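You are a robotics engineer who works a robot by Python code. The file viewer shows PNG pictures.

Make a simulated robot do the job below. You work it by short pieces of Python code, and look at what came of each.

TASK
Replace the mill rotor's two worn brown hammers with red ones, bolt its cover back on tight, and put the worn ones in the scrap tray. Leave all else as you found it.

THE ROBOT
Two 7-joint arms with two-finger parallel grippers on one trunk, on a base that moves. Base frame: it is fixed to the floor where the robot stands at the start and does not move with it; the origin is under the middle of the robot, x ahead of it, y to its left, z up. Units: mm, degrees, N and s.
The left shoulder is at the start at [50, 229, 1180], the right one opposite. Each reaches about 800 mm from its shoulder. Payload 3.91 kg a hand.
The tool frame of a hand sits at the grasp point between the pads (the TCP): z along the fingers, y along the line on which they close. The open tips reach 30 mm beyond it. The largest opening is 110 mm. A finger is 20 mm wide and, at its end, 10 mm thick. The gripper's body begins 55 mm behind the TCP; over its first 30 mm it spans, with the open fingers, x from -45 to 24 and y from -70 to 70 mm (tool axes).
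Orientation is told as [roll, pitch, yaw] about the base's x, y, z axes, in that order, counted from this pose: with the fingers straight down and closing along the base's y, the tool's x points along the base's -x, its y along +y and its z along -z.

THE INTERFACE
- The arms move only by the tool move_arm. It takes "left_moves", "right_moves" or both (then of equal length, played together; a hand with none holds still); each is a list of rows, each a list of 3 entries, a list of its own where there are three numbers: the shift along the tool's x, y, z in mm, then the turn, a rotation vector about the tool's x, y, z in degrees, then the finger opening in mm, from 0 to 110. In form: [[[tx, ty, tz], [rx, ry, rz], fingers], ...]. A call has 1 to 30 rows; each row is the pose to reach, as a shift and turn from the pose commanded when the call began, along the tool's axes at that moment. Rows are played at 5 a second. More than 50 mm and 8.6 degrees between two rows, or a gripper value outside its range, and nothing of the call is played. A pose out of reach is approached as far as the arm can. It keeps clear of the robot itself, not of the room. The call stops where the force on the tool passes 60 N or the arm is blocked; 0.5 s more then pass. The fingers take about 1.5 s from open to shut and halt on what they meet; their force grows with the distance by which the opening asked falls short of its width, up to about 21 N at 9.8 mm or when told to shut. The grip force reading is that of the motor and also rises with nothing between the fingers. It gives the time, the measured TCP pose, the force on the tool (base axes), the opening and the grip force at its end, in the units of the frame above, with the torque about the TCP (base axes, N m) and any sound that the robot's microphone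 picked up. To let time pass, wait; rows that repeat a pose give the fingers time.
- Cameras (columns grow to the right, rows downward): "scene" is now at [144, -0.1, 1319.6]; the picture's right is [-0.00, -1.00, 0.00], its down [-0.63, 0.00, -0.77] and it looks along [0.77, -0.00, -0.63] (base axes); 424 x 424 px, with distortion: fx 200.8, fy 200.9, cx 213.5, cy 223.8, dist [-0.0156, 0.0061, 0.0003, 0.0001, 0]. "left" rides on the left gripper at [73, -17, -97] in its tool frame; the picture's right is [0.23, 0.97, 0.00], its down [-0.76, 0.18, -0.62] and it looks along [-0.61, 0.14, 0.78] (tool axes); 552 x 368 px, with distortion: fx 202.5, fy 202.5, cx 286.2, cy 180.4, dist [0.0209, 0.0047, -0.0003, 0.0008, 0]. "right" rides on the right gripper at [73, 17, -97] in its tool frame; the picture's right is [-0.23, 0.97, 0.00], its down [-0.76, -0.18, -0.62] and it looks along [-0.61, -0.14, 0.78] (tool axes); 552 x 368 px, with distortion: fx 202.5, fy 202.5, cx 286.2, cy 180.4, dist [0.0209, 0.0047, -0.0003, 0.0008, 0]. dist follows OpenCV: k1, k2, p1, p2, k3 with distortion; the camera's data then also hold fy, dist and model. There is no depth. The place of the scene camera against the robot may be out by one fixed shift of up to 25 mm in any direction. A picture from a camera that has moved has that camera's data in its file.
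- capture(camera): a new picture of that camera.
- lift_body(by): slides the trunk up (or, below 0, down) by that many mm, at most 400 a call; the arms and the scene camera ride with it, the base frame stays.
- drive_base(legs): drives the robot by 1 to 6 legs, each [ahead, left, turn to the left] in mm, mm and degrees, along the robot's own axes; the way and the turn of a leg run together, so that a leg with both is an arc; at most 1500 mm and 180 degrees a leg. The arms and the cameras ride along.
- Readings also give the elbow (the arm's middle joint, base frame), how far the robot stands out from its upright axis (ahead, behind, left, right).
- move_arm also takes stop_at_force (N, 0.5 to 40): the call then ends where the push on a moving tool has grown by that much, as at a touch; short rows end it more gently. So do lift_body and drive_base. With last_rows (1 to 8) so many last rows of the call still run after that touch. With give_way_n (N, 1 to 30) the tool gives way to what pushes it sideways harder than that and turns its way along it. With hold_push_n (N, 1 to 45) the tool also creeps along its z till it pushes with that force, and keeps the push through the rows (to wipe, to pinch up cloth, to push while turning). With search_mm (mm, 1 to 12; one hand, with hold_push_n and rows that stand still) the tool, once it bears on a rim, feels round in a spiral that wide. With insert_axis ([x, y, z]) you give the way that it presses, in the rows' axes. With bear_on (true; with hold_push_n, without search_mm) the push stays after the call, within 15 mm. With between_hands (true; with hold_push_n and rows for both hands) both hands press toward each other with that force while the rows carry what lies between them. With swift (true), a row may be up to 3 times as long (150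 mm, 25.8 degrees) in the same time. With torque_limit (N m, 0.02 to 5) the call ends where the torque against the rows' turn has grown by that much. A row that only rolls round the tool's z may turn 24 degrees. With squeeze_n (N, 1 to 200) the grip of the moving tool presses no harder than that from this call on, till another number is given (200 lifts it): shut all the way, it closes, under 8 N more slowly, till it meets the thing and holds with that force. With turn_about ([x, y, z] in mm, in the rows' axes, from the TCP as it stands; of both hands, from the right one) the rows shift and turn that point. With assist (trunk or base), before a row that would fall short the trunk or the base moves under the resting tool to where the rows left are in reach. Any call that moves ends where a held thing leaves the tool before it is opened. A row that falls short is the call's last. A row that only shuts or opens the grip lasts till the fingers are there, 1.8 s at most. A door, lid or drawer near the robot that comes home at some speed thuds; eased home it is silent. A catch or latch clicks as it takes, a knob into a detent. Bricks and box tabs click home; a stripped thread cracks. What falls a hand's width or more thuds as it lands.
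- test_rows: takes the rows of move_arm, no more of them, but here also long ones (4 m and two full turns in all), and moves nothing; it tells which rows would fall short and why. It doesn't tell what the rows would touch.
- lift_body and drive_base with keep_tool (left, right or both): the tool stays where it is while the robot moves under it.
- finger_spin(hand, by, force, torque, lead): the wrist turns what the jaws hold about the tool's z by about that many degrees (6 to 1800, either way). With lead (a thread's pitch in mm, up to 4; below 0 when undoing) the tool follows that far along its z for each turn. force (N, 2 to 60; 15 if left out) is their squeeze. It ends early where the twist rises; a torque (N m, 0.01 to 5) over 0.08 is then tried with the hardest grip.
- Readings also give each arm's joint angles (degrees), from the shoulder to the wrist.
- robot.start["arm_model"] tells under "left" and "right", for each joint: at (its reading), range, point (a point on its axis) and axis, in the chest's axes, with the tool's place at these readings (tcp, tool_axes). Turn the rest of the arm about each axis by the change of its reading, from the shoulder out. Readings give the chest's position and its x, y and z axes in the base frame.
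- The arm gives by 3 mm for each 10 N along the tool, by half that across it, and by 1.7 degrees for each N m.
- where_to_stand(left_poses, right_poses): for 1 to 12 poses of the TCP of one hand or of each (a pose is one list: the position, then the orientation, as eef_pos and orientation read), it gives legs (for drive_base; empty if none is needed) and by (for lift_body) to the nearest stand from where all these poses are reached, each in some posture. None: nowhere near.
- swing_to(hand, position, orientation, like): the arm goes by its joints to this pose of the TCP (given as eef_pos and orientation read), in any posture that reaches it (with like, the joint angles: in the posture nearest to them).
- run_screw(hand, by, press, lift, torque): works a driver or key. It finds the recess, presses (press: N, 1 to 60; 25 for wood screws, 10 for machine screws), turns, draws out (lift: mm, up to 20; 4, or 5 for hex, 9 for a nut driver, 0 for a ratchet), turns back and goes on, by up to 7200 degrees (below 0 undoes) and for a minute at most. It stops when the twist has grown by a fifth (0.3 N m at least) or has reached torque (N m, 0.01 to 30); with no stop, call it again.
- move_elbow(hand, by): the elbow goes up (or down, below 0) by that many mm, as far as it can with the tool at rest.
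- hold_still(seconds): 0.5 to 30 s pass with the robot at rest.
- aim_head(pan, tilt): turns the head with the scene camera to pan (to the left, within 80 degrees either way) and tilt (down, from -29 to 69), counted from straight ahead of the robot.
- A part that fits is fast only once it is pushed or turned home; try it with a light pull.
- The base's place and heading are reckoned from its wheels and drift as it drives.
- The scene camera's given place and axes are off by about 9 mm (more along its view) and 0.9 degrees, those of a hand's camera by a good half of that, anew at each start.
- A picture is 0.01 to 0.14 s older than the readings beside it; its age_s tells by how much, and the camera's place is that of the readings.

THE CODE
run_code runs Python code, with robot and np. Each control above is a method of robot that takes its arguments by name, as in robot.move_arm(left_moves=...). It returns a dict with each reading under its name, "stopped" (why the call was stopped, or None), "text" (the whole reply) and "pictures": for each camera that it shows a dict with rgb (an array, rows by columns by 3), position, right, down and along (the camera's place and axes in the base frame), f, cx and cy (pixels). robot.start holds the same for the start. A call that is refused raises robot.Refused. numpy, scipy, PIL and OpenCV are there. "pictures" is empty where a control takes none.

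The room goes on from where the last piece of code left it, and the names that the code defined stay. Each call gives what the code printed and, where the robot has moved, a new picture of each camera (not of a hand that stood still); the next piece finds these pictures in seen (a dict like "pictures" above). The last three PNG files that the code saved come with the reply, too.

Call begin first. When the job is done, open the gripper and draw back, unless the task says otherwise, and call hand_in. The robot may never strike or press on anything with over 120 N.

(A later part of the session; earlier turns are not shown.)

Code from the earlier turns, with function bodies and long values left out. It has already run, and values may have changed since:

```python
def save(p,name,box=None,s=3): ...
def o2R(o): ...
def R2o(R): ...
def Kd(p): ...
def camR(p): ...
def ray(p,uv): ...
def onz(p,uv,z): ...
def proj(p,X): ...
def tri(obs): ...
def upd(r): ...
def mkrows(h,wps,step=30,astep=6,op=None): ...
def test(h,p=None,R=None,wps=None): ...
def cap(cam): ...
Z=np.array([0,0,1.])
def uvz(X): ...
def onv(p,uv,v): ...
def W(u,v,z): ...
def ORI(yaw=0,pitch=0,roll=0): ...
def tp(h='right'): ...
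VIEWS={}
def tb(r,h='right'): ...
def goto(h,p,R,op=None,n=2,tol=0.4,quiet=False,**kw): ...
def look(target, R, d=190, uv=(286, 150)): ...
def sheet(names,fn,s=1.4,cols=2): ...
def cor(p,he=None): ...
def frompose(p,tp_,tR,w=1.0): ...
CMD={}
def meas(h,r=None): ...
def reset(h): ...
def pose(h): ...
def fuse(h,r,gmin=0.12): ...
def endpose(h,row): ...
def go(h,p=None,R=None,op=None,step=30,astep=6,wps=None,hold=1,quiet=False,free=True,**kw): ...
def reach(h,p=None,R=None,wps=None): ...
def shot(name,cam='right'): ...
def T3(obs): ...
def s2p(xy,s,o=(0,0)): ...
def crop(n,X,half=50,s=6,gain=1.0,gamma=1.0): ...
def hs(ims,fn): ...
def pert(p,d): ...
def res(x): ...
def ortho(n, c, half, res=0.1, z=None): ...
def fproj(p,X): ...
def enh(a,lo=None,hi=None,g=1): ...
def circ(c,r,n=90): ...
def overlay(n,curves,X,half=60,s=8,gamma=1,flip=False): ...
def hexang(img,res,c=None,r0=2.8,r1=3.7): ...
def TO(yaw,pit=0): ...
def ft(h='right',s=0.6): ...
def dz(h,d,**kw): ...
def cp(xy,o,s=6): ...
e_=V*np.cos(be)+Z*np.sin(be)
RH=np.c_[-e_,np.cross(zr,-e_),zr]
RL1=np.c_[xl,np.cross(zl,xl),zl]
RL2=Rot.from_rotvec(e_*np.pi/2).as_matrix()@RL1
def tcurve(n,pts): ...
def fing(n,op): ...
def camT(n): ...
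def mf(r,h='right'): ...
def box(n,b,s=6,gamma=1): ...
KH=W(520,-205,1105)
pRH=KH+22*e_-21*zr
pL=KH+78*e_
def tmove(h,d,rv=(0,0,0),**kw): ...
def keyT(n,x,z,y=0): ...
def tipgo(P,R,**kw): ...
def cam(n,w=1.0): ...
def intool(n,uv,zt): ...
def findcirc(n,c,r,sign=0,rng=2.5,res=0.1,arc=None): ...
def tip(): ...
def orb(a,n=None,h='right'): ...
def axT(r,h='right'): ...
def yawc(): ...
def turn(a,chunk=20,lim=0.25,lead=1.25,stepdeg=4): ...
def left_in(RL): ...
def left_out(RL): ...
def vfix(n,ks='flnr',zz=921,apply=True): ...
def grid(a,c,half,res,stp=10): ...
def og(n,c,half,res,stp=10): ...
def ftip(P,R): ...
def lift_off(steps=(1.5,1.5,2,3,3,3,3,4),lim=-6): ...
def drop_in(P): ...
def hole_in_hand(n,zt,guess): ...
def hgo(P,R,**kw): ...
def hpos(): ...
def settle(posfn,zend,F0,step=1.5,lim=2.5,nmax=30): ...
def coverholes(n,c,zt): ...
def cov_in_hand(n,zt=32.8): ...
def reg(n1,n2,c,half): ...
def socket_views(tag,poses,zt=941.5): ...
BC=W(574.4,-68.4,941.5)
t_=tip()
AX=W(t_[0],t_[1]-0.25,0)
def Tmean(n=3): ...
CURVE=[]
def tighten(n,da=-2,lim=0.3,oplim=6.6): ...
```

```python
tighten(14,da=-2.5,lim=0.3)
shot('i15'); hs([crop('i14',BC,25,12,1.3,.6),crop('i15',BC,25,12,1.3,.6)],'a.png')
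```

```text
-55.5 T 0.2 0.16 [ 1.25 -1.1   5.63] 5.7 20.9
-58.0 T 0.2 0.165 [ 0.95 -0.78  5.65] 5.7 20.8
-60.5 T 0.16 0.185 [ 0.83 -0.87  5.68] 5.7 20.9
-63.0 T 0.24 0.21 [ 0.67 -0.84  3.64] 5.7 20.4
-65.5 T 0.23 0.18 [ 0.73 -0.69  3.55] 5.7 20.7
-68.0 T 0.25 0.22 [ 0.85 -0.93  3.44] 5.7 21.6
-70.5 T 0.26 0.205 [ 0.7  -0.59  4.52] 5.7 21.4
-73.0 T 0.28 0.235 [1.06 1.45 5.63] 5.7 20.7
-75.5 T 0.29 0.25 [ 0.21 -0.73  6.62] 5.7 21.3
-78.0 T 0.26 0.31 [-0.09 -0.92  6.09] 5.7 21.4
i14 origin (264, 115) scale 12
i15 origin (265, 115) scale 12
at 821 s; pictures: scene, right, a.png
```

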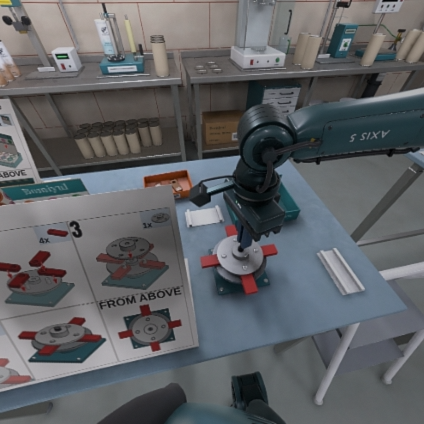

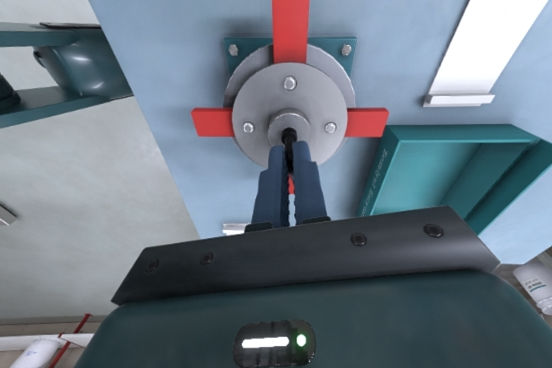

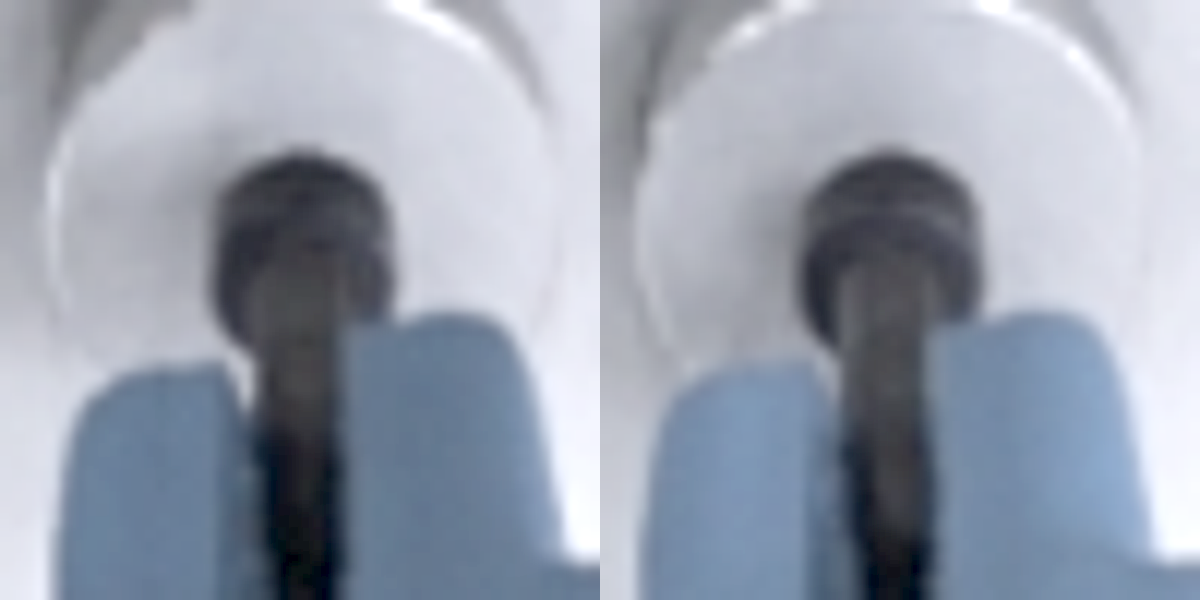

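```python
tighten(14,da=-2.5,lim=0.44,oplim=6.5)
cv=np.array(CURVE); print(np.polyfit(cv[-14:,0],(cv[-14:,1]+2*cv[-14:,2])/3,1),np.polyfit(cv[:22,0],(cv[:22,1]+2*cv[:22,2])/3,1))
shot('i16'); hs([crop('i15',BC,25,12,1.3,.6),crop('i16',BC,25,12,1.3,.6)],'a.png')
```

```text
-80.5 T 0.33 0.28 [0.82 0.96 5.83] 5.8 21.1
-83.0 T 0.33 0.285 [2.53 0.35 5.55] 5.8 21.5
-85.5 T 0.35 0.305 [1.16 1.04 5.65] 6.1 21.1
-88.0 T 0.32 0.32 [1.18 1.9  3.1 ] 6.2 21.1
-90.5 T 0.36 0.33 [ 2.28 -1.94  6.3 ] 6.2 21.3
-93.0 T 0.39 0.335 [ 2.75 -0.84  3.76] 6.2 21.1
-95.5 T 0.36 0.36 [3.18 0.27 5.5 ] 6.8 20.8
[-0.   -0.11] [-0.  -0.1]
i15 origin (265, 115) scale 12
i16 origin (265, 115) scale 12
at 834 s; pictures: scene, right, a.png
```

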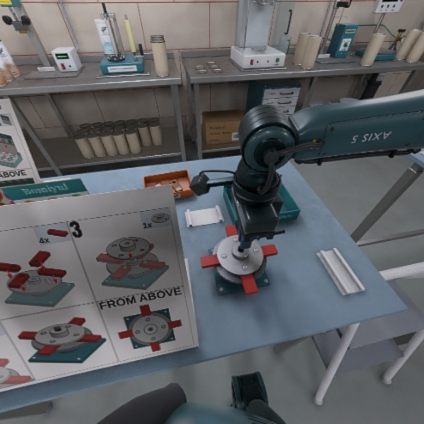

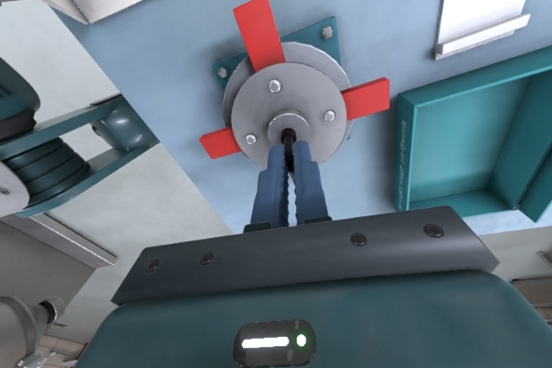

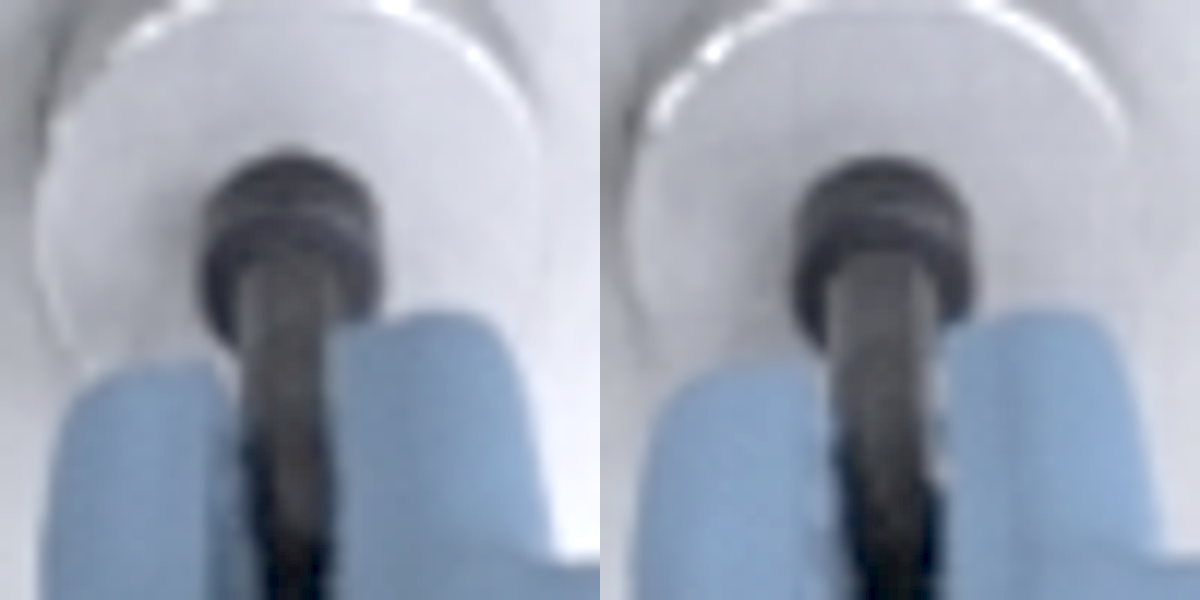

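```python
for a in (4,3,2):
    r=go('right',wps=orb(a),hold=3,free=False,quiet=True); print(round(yawc(),1),axT(r),mf(r),r['right_opening'])
F=mf(r); r=go('right',CMD['right'][0]+W(F[0],F[1],0)*0.12+Z*max(0,F[2]-1.5)*0.3,None,hold=3,free=False,quiet=True); print(mf(r))
shot('i17')
r=go('right',None,None,op=10,hold=3,free=False); shot('i18'); shot('is18','scene')
hs([crop('i17',BC,25,12,1.3,.6),crop('i18',BC,25,12,1.3,.6)],'a.png'); save(VIEWS['is18'],'b.png',(200,190,310,290),8)
```

```text
-91.5 0.27 [ 2.04 -1.09  5.79] 5.9
-88.5 0.09 [ 2.14 -0.7   3.71] 5.7
-86.5 -0.01 [ 0.57 -0.28  3.98] 5.7
[ 0.2  -0.75  3.98]
t=839.8 right uvz [574.9 -74.2 986.6] ori [  0.2   0.4 -86.7] F [-0.3  0.2 -0.9] T [-0.03 -0.03  0.01] open 8.9 grip 0.0 stopped: None
      cmd [574.01 -72.63 986.47] [  0.    0.  -86.5] J [96.9, 42.9, -100.8, 120.8, -88.8, 81.9, -15.5]
i17 origin (265, 114) scale 12
i18 origin (265, 114) scale 12
at 840 s; pictures: scene, right, a.png, b.png
```

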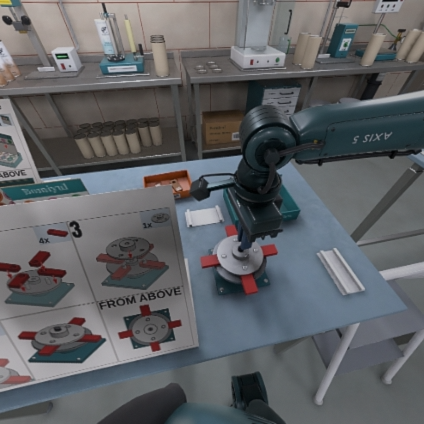

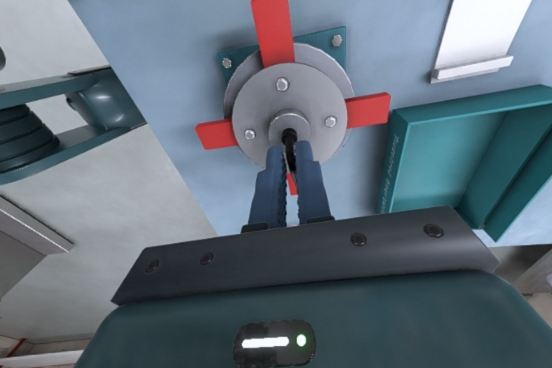

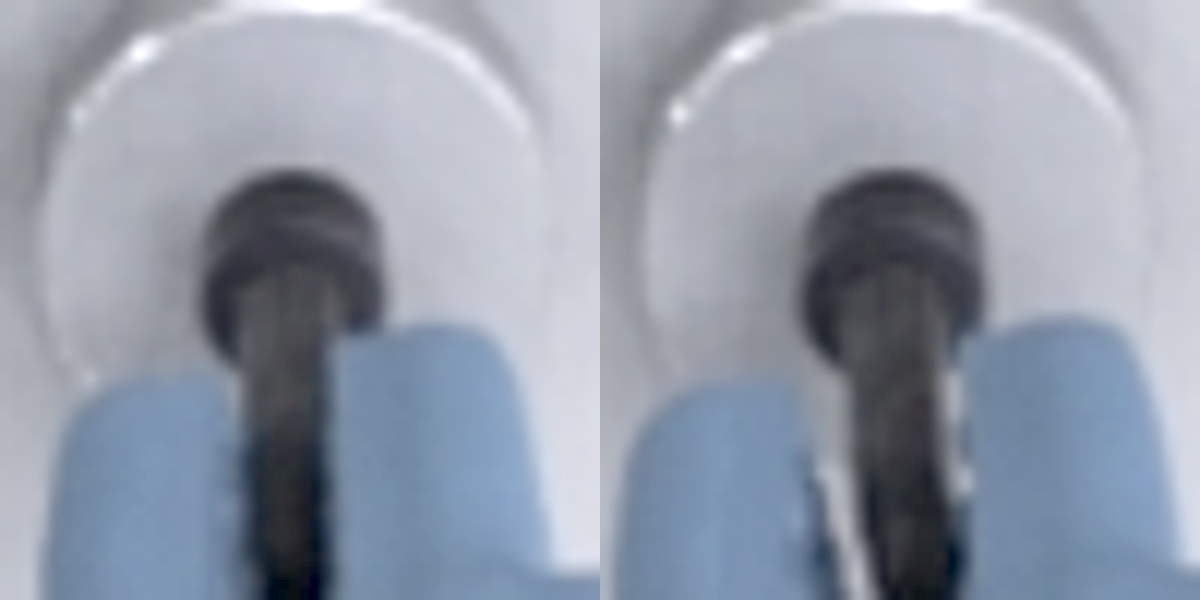

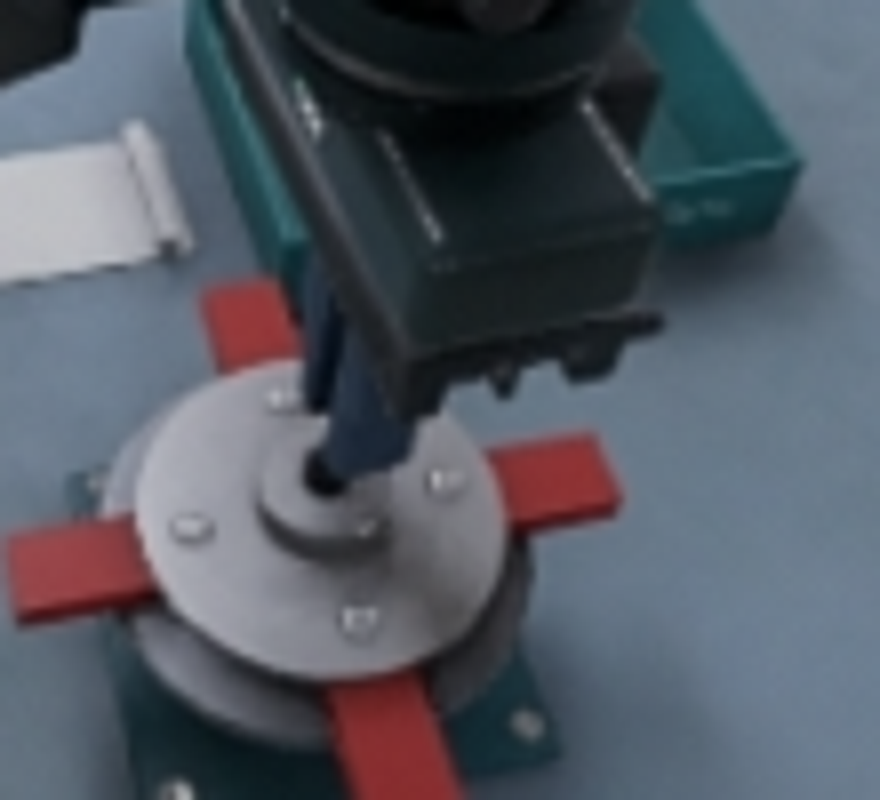

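```python
r=go('right',None,None,op=13,hold=2,free=False,quiet=True)
r=tmove('right',(-25,0,1.5),step=5,hold=3,free=False); shot('i19'); shot('is19','scene')
def keyW(n,yaw,sag=0,ztip=937.3):
    d=W(np.cos(np.radians(yaw)),np.sin(np.radians(yaw)),0); s_=np.radians(sag)
    e=d*np.cos(s_)-Z*np.sin(s_); up=Z*np.cos(s_)+d*np.sin(s_); T=AX+Z*ztip
    a=np.linspace(0,np.pi/2,6)
    return [T]+[T+up*(23+9*np.sin(t))+e*(9-9*np.cos(t)) for t in a]+[T+up*32+e*91.5]
hs([overlay('i19',[keyW('i19',-86.5,0),keyW('i19',-86.5,8)],BC+Z*25,45,9,.7)],'a.png'); save(VIEWS['is19'],'b.png',(200,190,310,290),8)
```

```text
t=843.6 right uvz [575.9 -99.2 984.8] ori [  0.2   0.4 -86.7] F [0.  0.7 0.8] T [ 0.01 -0.   -0.01] open 13.1 grip 0.0 stopped: None
      cmd [575.54 -97.59 984.97] [  0.    0.  -86.5] J [96.7, 47.8, -101.1, 121.8, -89.4, 82.1, -19.3]
i19 origin (236, 79) scale 9
at 844 s; pictures: scene, right, a.png, b.png
```

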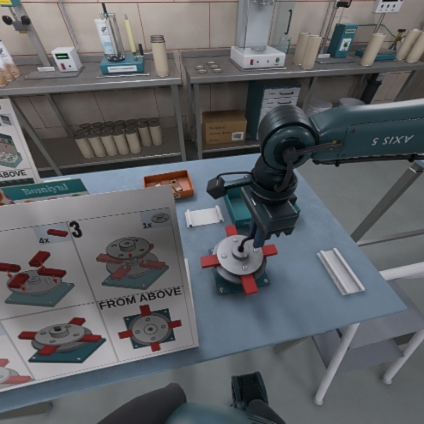

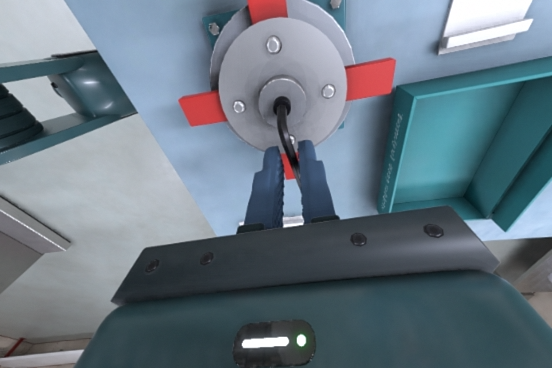

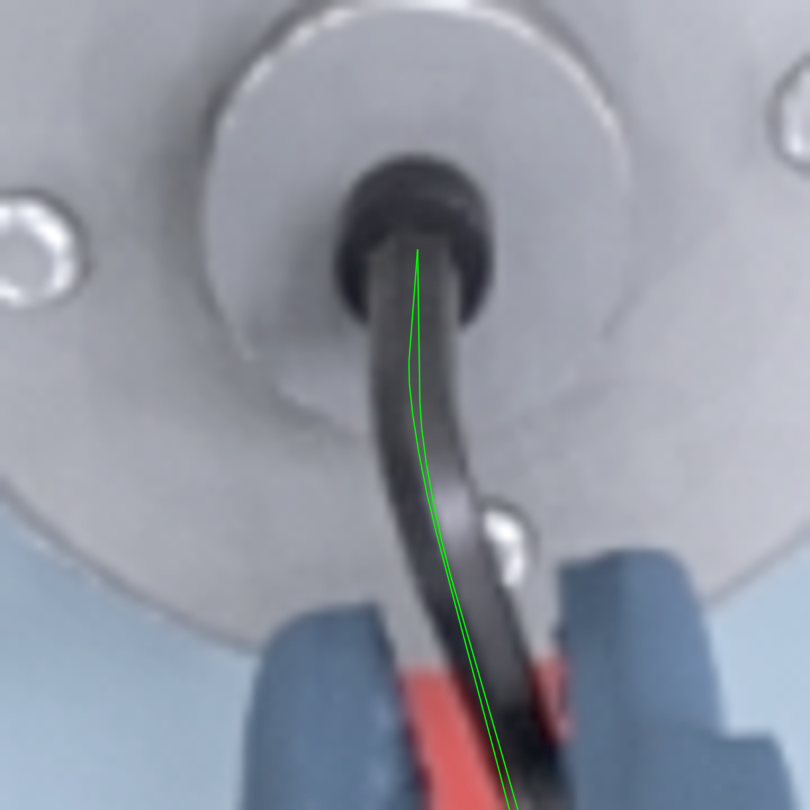

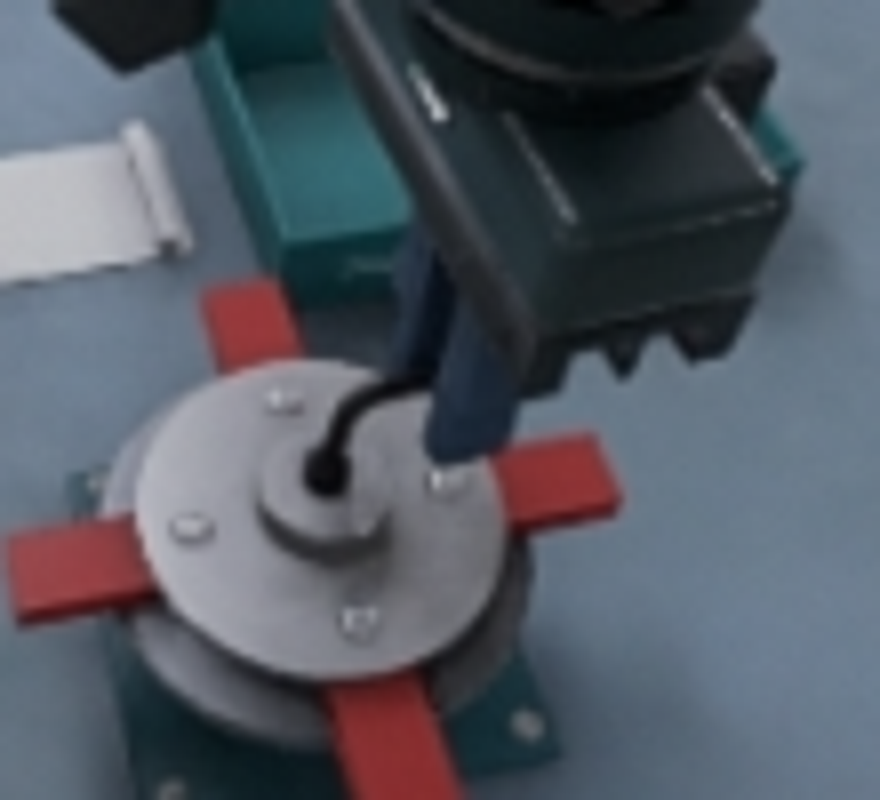

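```python
r=go('right',None,None,op=0,hold=4,free=False); print(mf(r),axT(r)); shot('i20')
tighten(18,da=-2.5,lim=0.50,oplim=6.8)
shot('i21'); hs([crop('i20',BC+Z*15,40,8,1.2,.7),crop('i21',BC+Z*15,40,8,1.2,.7)],'a.png')
```

```text
t=845.2 right uvz [576.7 -98.2 987.6] ori [  0.3   0.2 -86.2] F [1.5 2.7 2.5] T [-0.04 -0.07  0.18] open 5.1 grip 21.4 stopped: None
      cmd [575.54 -97.59 984.97] [  0.    0.  -86.5] J [96.8, 47.7, -101.1, 121.9, -89.5, 82.2, -19.5]
[1.05 1.62 1.79] 0.21
-89.0 T 0.32 0.305 [1.06 2.41 5.08] 5.4 20.9
-91.5 T 0.36 0.325 [1.8  0.31 3.26] 5.4 20.6
-94.0 T 0.35 0.335 [0.73 0.27 3.19] 5.4 21.2
-96.5 T 0.41 0.36 [1.45 2.55 2.1 ] 5.4 20.8
-99.0 T 0.37 0.365 [1.67 2.31 2.85] 5.4 21.1
-101.5 T 0.41 0.415 [3.68 4.87 2.13] 5.5 21.2
-104.0 T 0.43 0.44 [1.27 2.45 2.9 ] 5.4 21.6
-106.5 T 0.47 0.455 [2.99 4.08 4.62] 5.6 20.8
-109.0 T 0.49 0.47 [2.61 1.78 4.53] 5.9 20.9
-111.5 T 0.5 0.47 [3.09 1.52 5.24] 5.8 21.9
-114.0 T 0.58 0.505 [4.07 1.06 7.07] 5.3 21.2
i20 origin (242, 78) scale 8
i21 origin (242, 77) scale 8
at 866 s; pictures: scene, right, a.png
```

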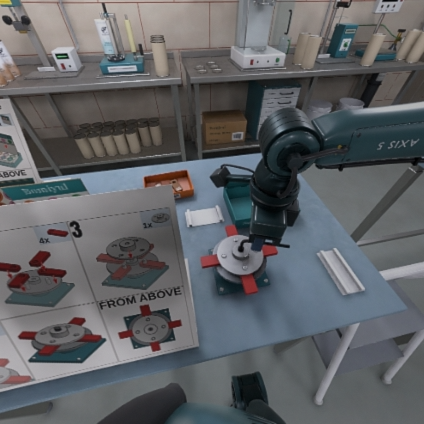

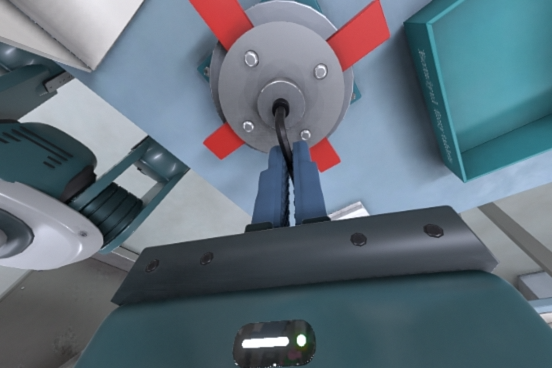

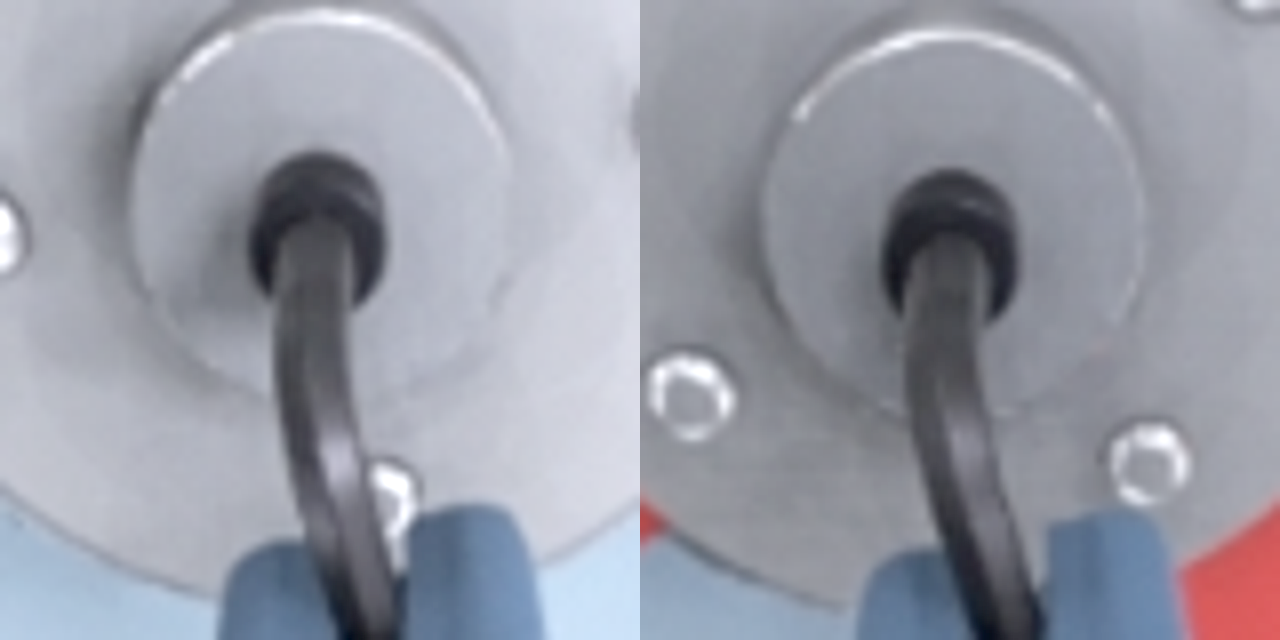

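```python
for i in range(6):
    r=go('right',wps=orb(1.5),hold=3,free=False,quiet=True); T=axT(r); print(round(yawc(),1),T,mf(r),r['right_opening'])
    if T<0.06: break
F=mf(r); r=go('right',CMD['right'][0]+W(F[0],F[1],0)*0.12,None,hold=2,free=False,quiet=True)
for d in (1.5,1.5,1.5,1.5,2,3):
    r=dz('right',d,hold=3,free=False,quiet=True); F=mf(r); print(tp(),F,r['right_opening'])
    if F[2]<-3: break
shot('i22'); shot('is22','scene')
hs([crop('i21',BC+Z*15,40,8,1.2,.7),crop('i22',BC+Z*15,40,8,1.2,.7)],'a.png'); save(VIEWS['is22'],'b.png',(200,190,310,290),8)
```

```text
-112.5 0.37 [2.63 3.49 6.17] 5.2
-111.0 0.09 [0.27 3.46 3.79] 5.3
-109.5 -0.01 [0.44 2.35 1.95] 5.2
[563.74 -95.45 986.47] [-1.28  1.68 -1.55] 5.2
[563.74 -95.45 987.97] [-0.44  0.7  -1.84] 5.2
[563.74 -95.45 989.47] [ 0.03  2.43 -1.93] 5.2
[563.74 -95.45 990.97] [ 0.89  0.53 -1.14] 5.2
[563.74 -95.45 992.97] [ 0.39  0.22 -0.11] 5.2
[563.74 -95.45 995.97] [ 0.06 -0.17  0.46] 5.2
i21 origin (242, 77) scale 8
i22 origin (243, 72) scale 8
at 875 s; pictures: scene, right, a.png, b.png
```

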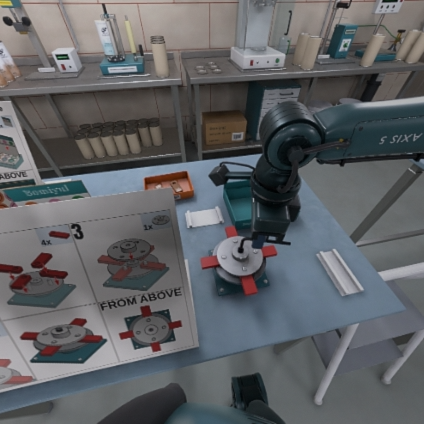

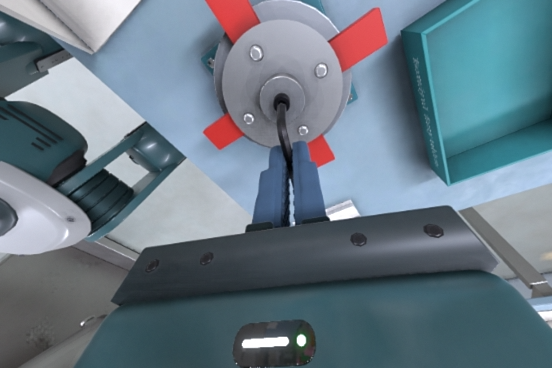

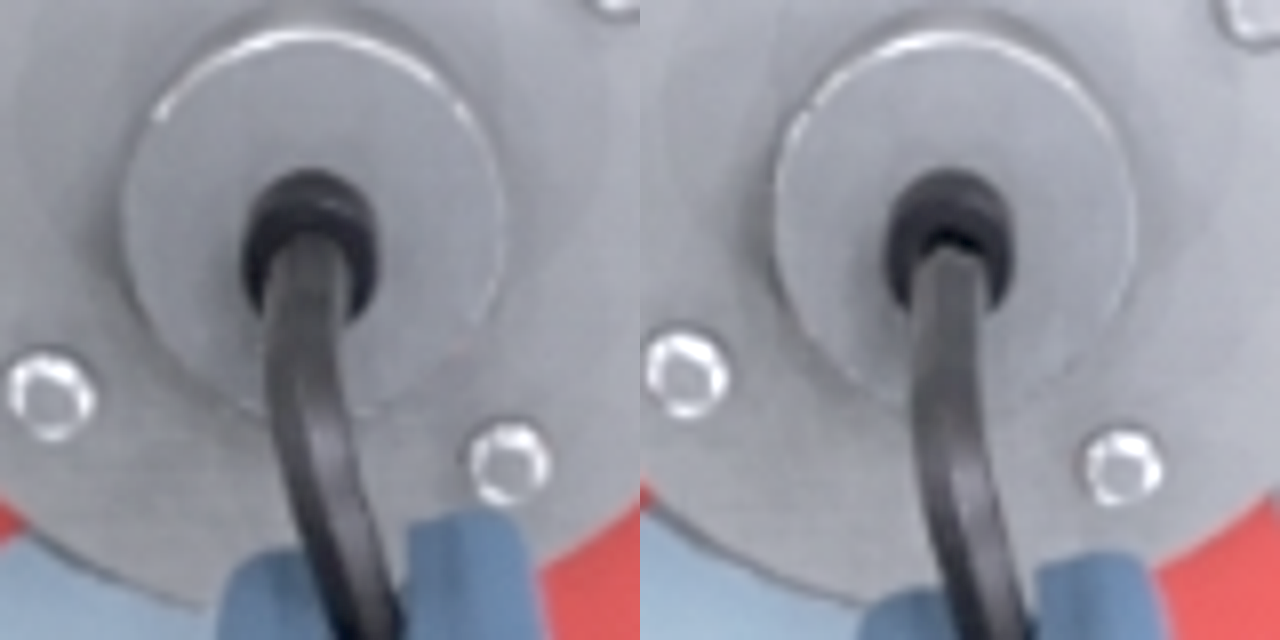

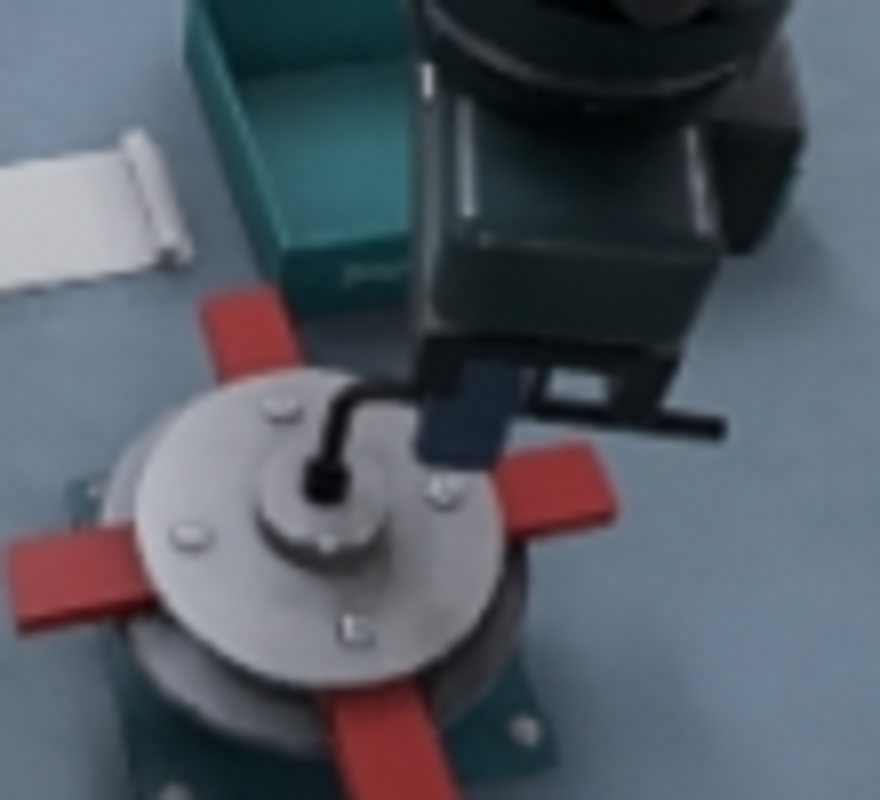

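```python
r=dz('right',40,step=12,quiet=True)
r=go('right',W(570,-170,1080),TO(-170),astep=6,quiet=True)
r=go('right',W(560,-190,1110),TO(-270),astep=6,quiet=True)
pRH3=KH-RH@np.array([29.5,0,16.5])
r=go('right',pRH3,RH,hold=2)
upd(robot.aim_head(pan=-35,tilt=35))
left_in(RL2); shot('hl9','left'); shot('hs9','scene'); shot('h9')
Xc=CMD['right'][0]+CMD['right'][1]@np.array([15,0,30])
hs([box('hl4',(250,70,330,160),7,.7),box('hl9',(250,70,330,160),7,.7)],'a.png')
hs([box('hs8',(195,190,295,280),7,.8),box('hs9',(195,190,295,280),7,.8)],'b.png')
hs([overlay('h9',[keyT('h9',29.5,16.5)],Xc,45,8,.7)],'c.png')
```

```text
t=884.4 right uvz [ 520.7 -194.5 1137.3] ori [  0.2 -40.3  89.7] F [-0.2  0.6  0.1] T [-0.03 -0.02  0.  ] open 5.2 grip 20.8 stopped: None
      cmd [ 520.09 -193.19 1136.69] [  0.02 -40.04  89.96] J [111.0, 89.5, -93.7, 124.6, -48.1, 78.9, 128.0]
h9 origin (241, 91) scale 8
at 892 s; pictures: scene, right, left, a.png, b.png, c.png
```

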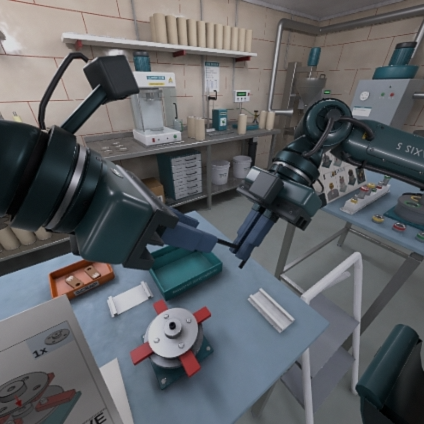

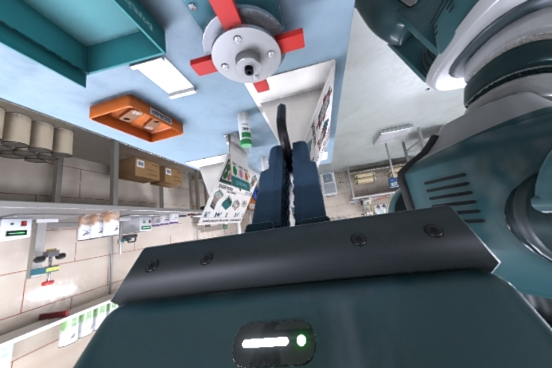

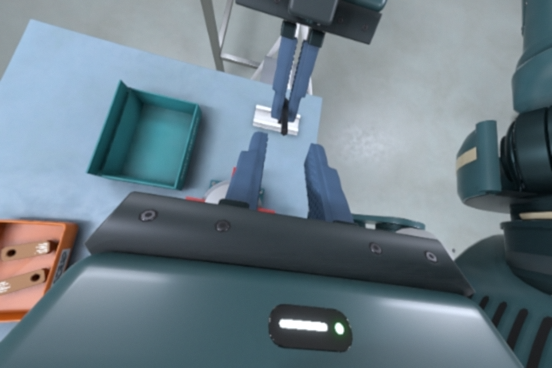

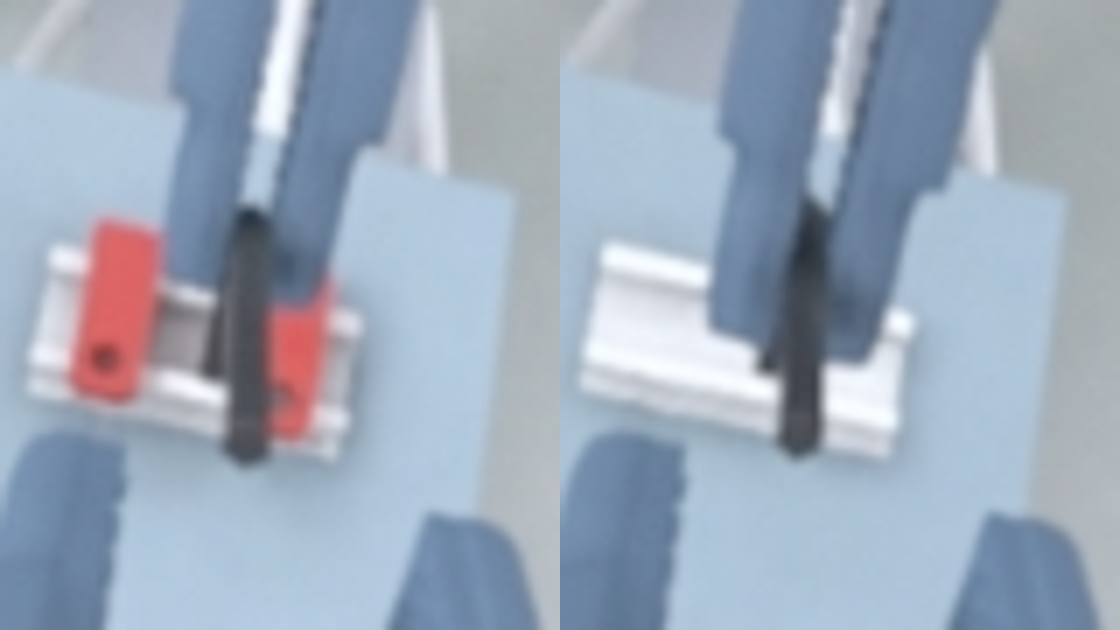

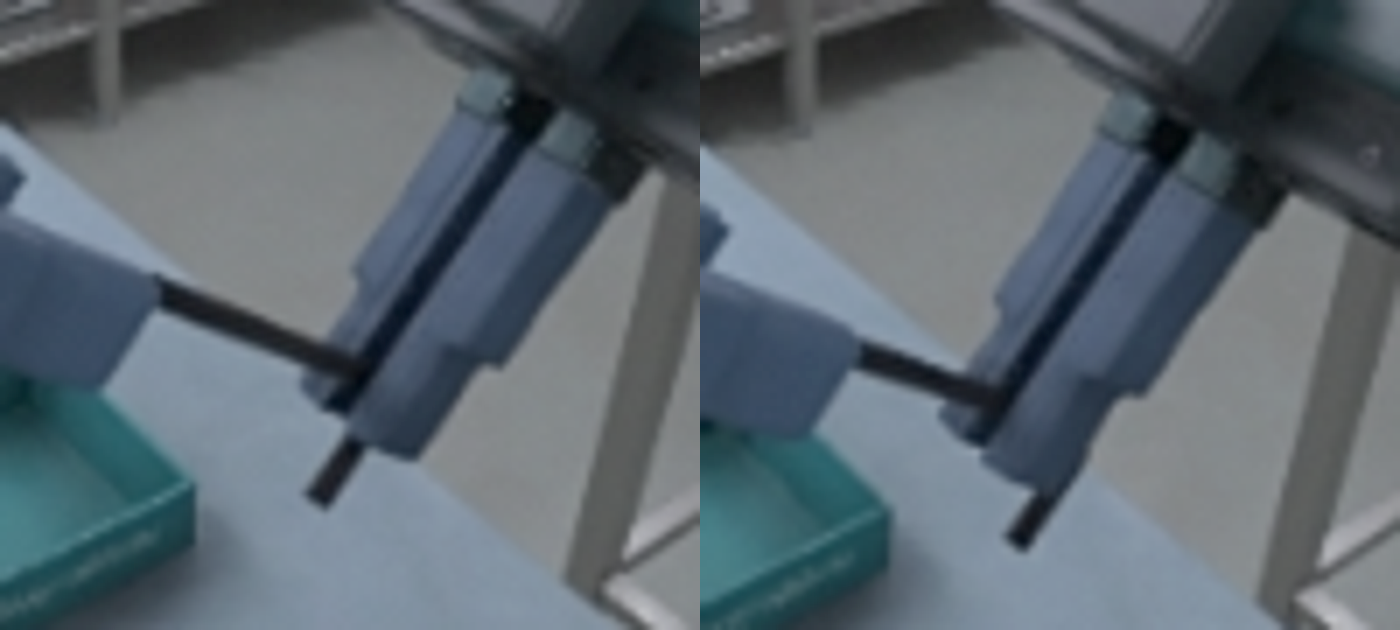

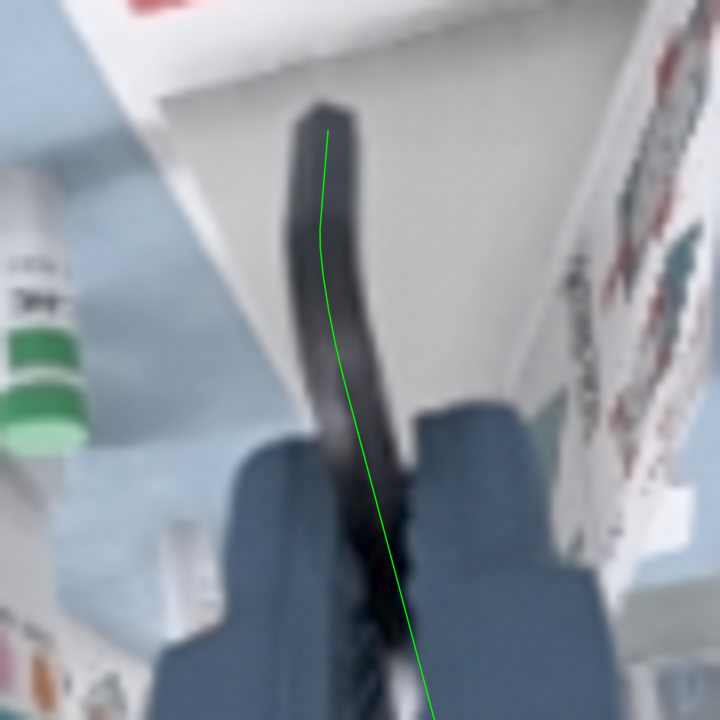

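```python
r=go('left',pL+2*e_,RL2,step=10,hold=2,stop_at_force=4)
assert not r['stopped']
shot('hl10','left')
r=go('left',None,None,op=0,hold=4,free=False)
assert 4.5<r['left_opening']<7
r=go('right',None,None,op=26,hold=3,free=False,quiet=True)
r=go('right',pRH+2*e_,RH,step=5,hold=2,quiet=True)
r=go('left',None,RL1,astep=5,hold=2)
shot('h10'); shot('hl11','left'); shot('hs10','scene')
b=(228,100,338,210)
hs([box('h1',b,6,.7),box('h10',b,6,.7)],'a.png')
b=(240,100,340,210)
hs([box('hl10',b,5,.7),box('hl1',b,5,.7),box('hl11',b,5,.7)],'b.png')
```

```text
t=895.8 left uvz [ 519.5 -143.5 1157.4] ori [ 0. 50. 90.] F [-0.8 -0.1 -0.8] T [-0.01  0.    0.02] open 30.2 grip 0.0 stopped: None
      cmd [ 519.94 -143.69 1156.54] [-0. 50. 90.] J [132.9, -0.4, -112.9, 104.2, 147.8, -14.0, 160.4]
t=897.4 left uvz [ 519.6 -144.  1157.5] ori [-0.1 50.  90. ] F [1.8 0.4 0.2] T [ 0.01 -0.03  0.05] open 5.5 grip 20.8 stopped: None
      cmd [ 519.94 -143.69 1156.54] [-0. 50. 90.] J [132.9, -0.5, -113.0, 104.2, 147.8, -13.9, 160.4]
t=903.6 left uvz [ 519.  -144.1 1157.7] ori [-50.    0.   -0.1] F [-0.2 -0.3  0. ] T [0.01 0.02 0.03] open 5.5 grip 21.0 stopped: None
      cmd [ 519.83 -143.74 1156.68] [-50.     0.    -0.01] J [120.2, 3.6, -101.9, 104.0, 113.1, -24.8, 96.2]
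at 904 s; pictures: scene, right, left, a.png, b.png
```

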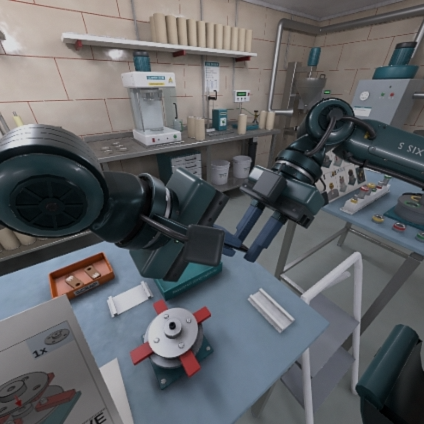

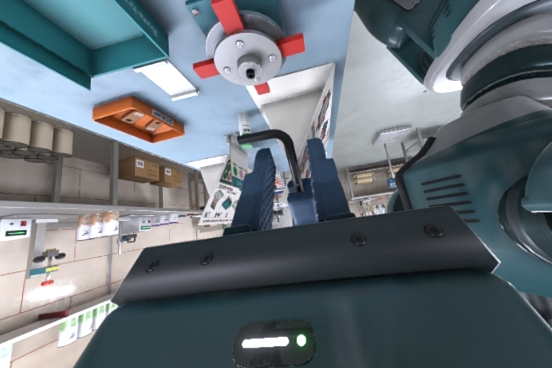

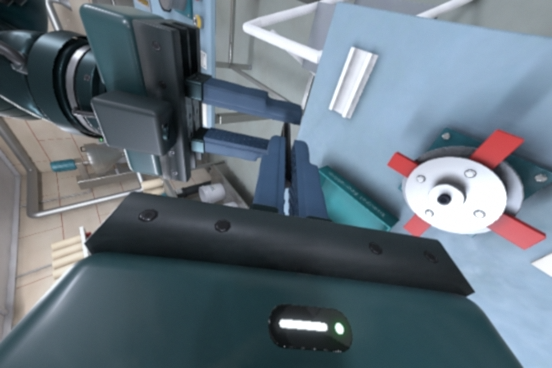

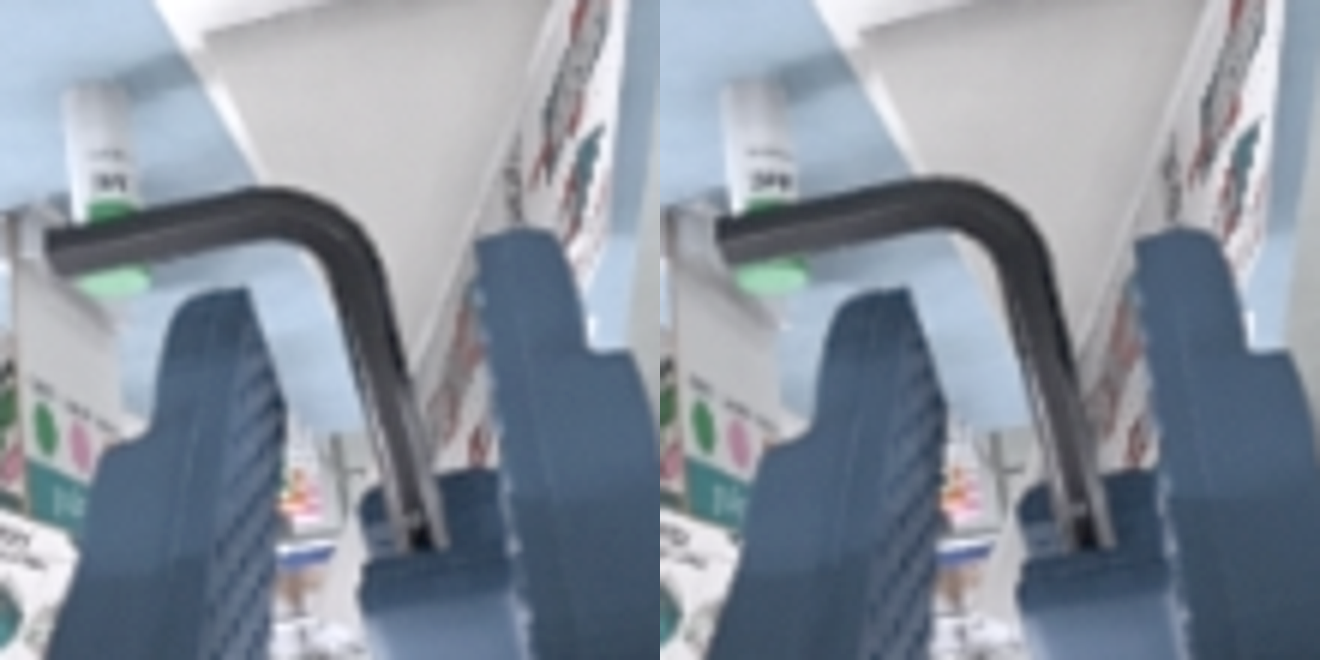

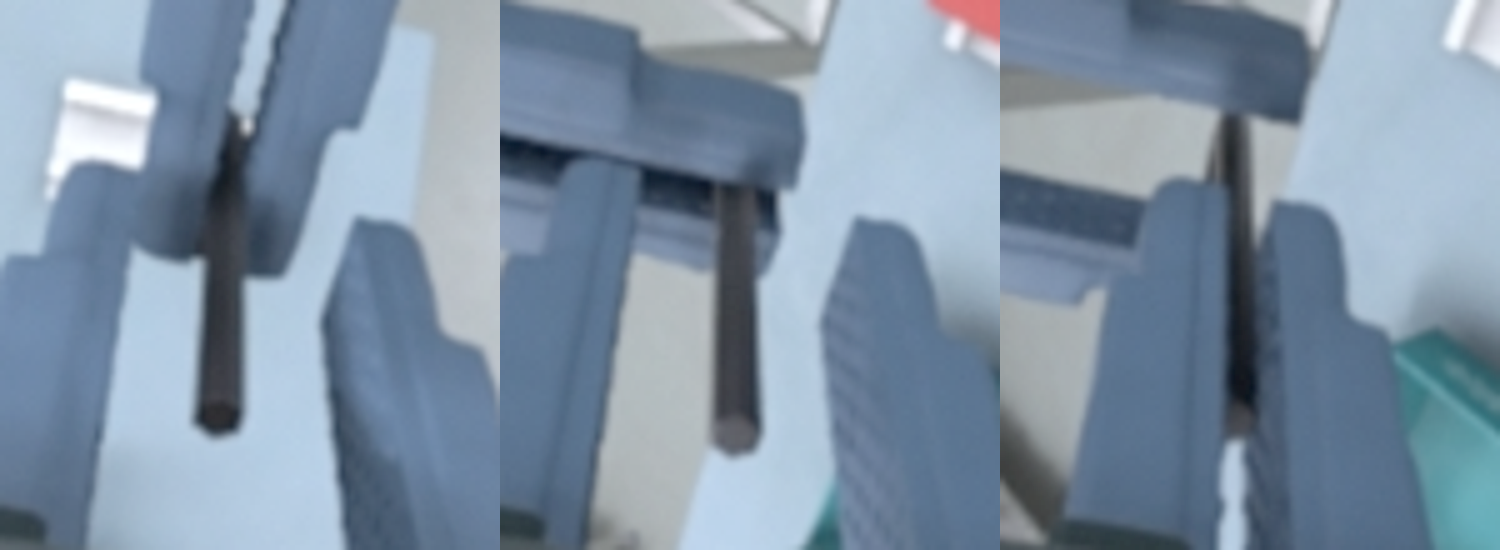

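```python
r=go('right',None,None,op=0,hold=4,free=False)
assert 5<r['right_opening']<7.2
r=go('left',None,None,op=30,hold=3,free=False,quiet=True)
r=go('left',pL+70*e_,None,step=15,quiet=True)
shot('h11')
r=left_out(RL1)
upd(robot.aim_head(pan=-5,tilt=45))
r=go('right',wps=[(W(600,-150,1060),TO(-270)),(W(735.2,-40,1000),TO(-270))],step=20,astep=4,hold=1)
r=go('right',W(735.2,-40,908),None,step=12,hold=3); shot('p9')
b=(220,95,330,205)
hs([box('p7',b,6,.7),box('p9',b,6,.7)],'a.png')
```

```text
t=905.2 right uvz [ 521.  -202.4 1136.7] ori [  0.3 -40.1  89.8] F [-1.8 -0.   0.1] T [0.02 0.06 0.02] open 6.5 grip 20.9 stopped: None
      cmd [ 520.17 -200.4  1136.52] [  0.02 -40.01  89.98] J [110.9, 90.1, -93.4, 123.5, -47.7, 80.4, 126.8]
t=911.8 left uvz [ 494.1  341.3 1272.6] ori [-15.4  -0.1   0. ] F [-0.9 -1.6 -0.2] T [ 0.    0.04 -0.02] open 30.3 grip 0.0 stopped: None
      cmd [ 490.49  340.15 1274.71] [-15.05  -0.01  -0.  ] J [131.8, 70.5, -84.7, 113.3, 134.5, -110.6, 58.0]
t=917.8 right uvz [734.6 -41.1 999.9] ori [ 0.1  0.1 90.3] F [ 0.9  0.3 -0.6] T [-0.01  0.03  0.02] open 6.5 grip 21.6 stopped: None
      cmd [735.13 -40.13 999.99] [ 0.01  0.01 90.04] J [97.6, 23.0, -104.0, 77.4, -80.7, 80.9, 143.1]
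t=920.1 right uvz [736.4 -42.7 908.3] ori [ 0.2  0.1 90.3] F [-0.   0.2 -0.4] T [ 0.04  0.01 -0.01] open 6.5 grip 21.0 stopped: None
      cmd [735.34 -40.33 908.04] [ 0.03  0.02 90.07] J [89.5, 21.3, -108.8, 74.3, -85.1, 71.7, 142.6]
at 920 s; pictures: scene, right, left, a.png
```

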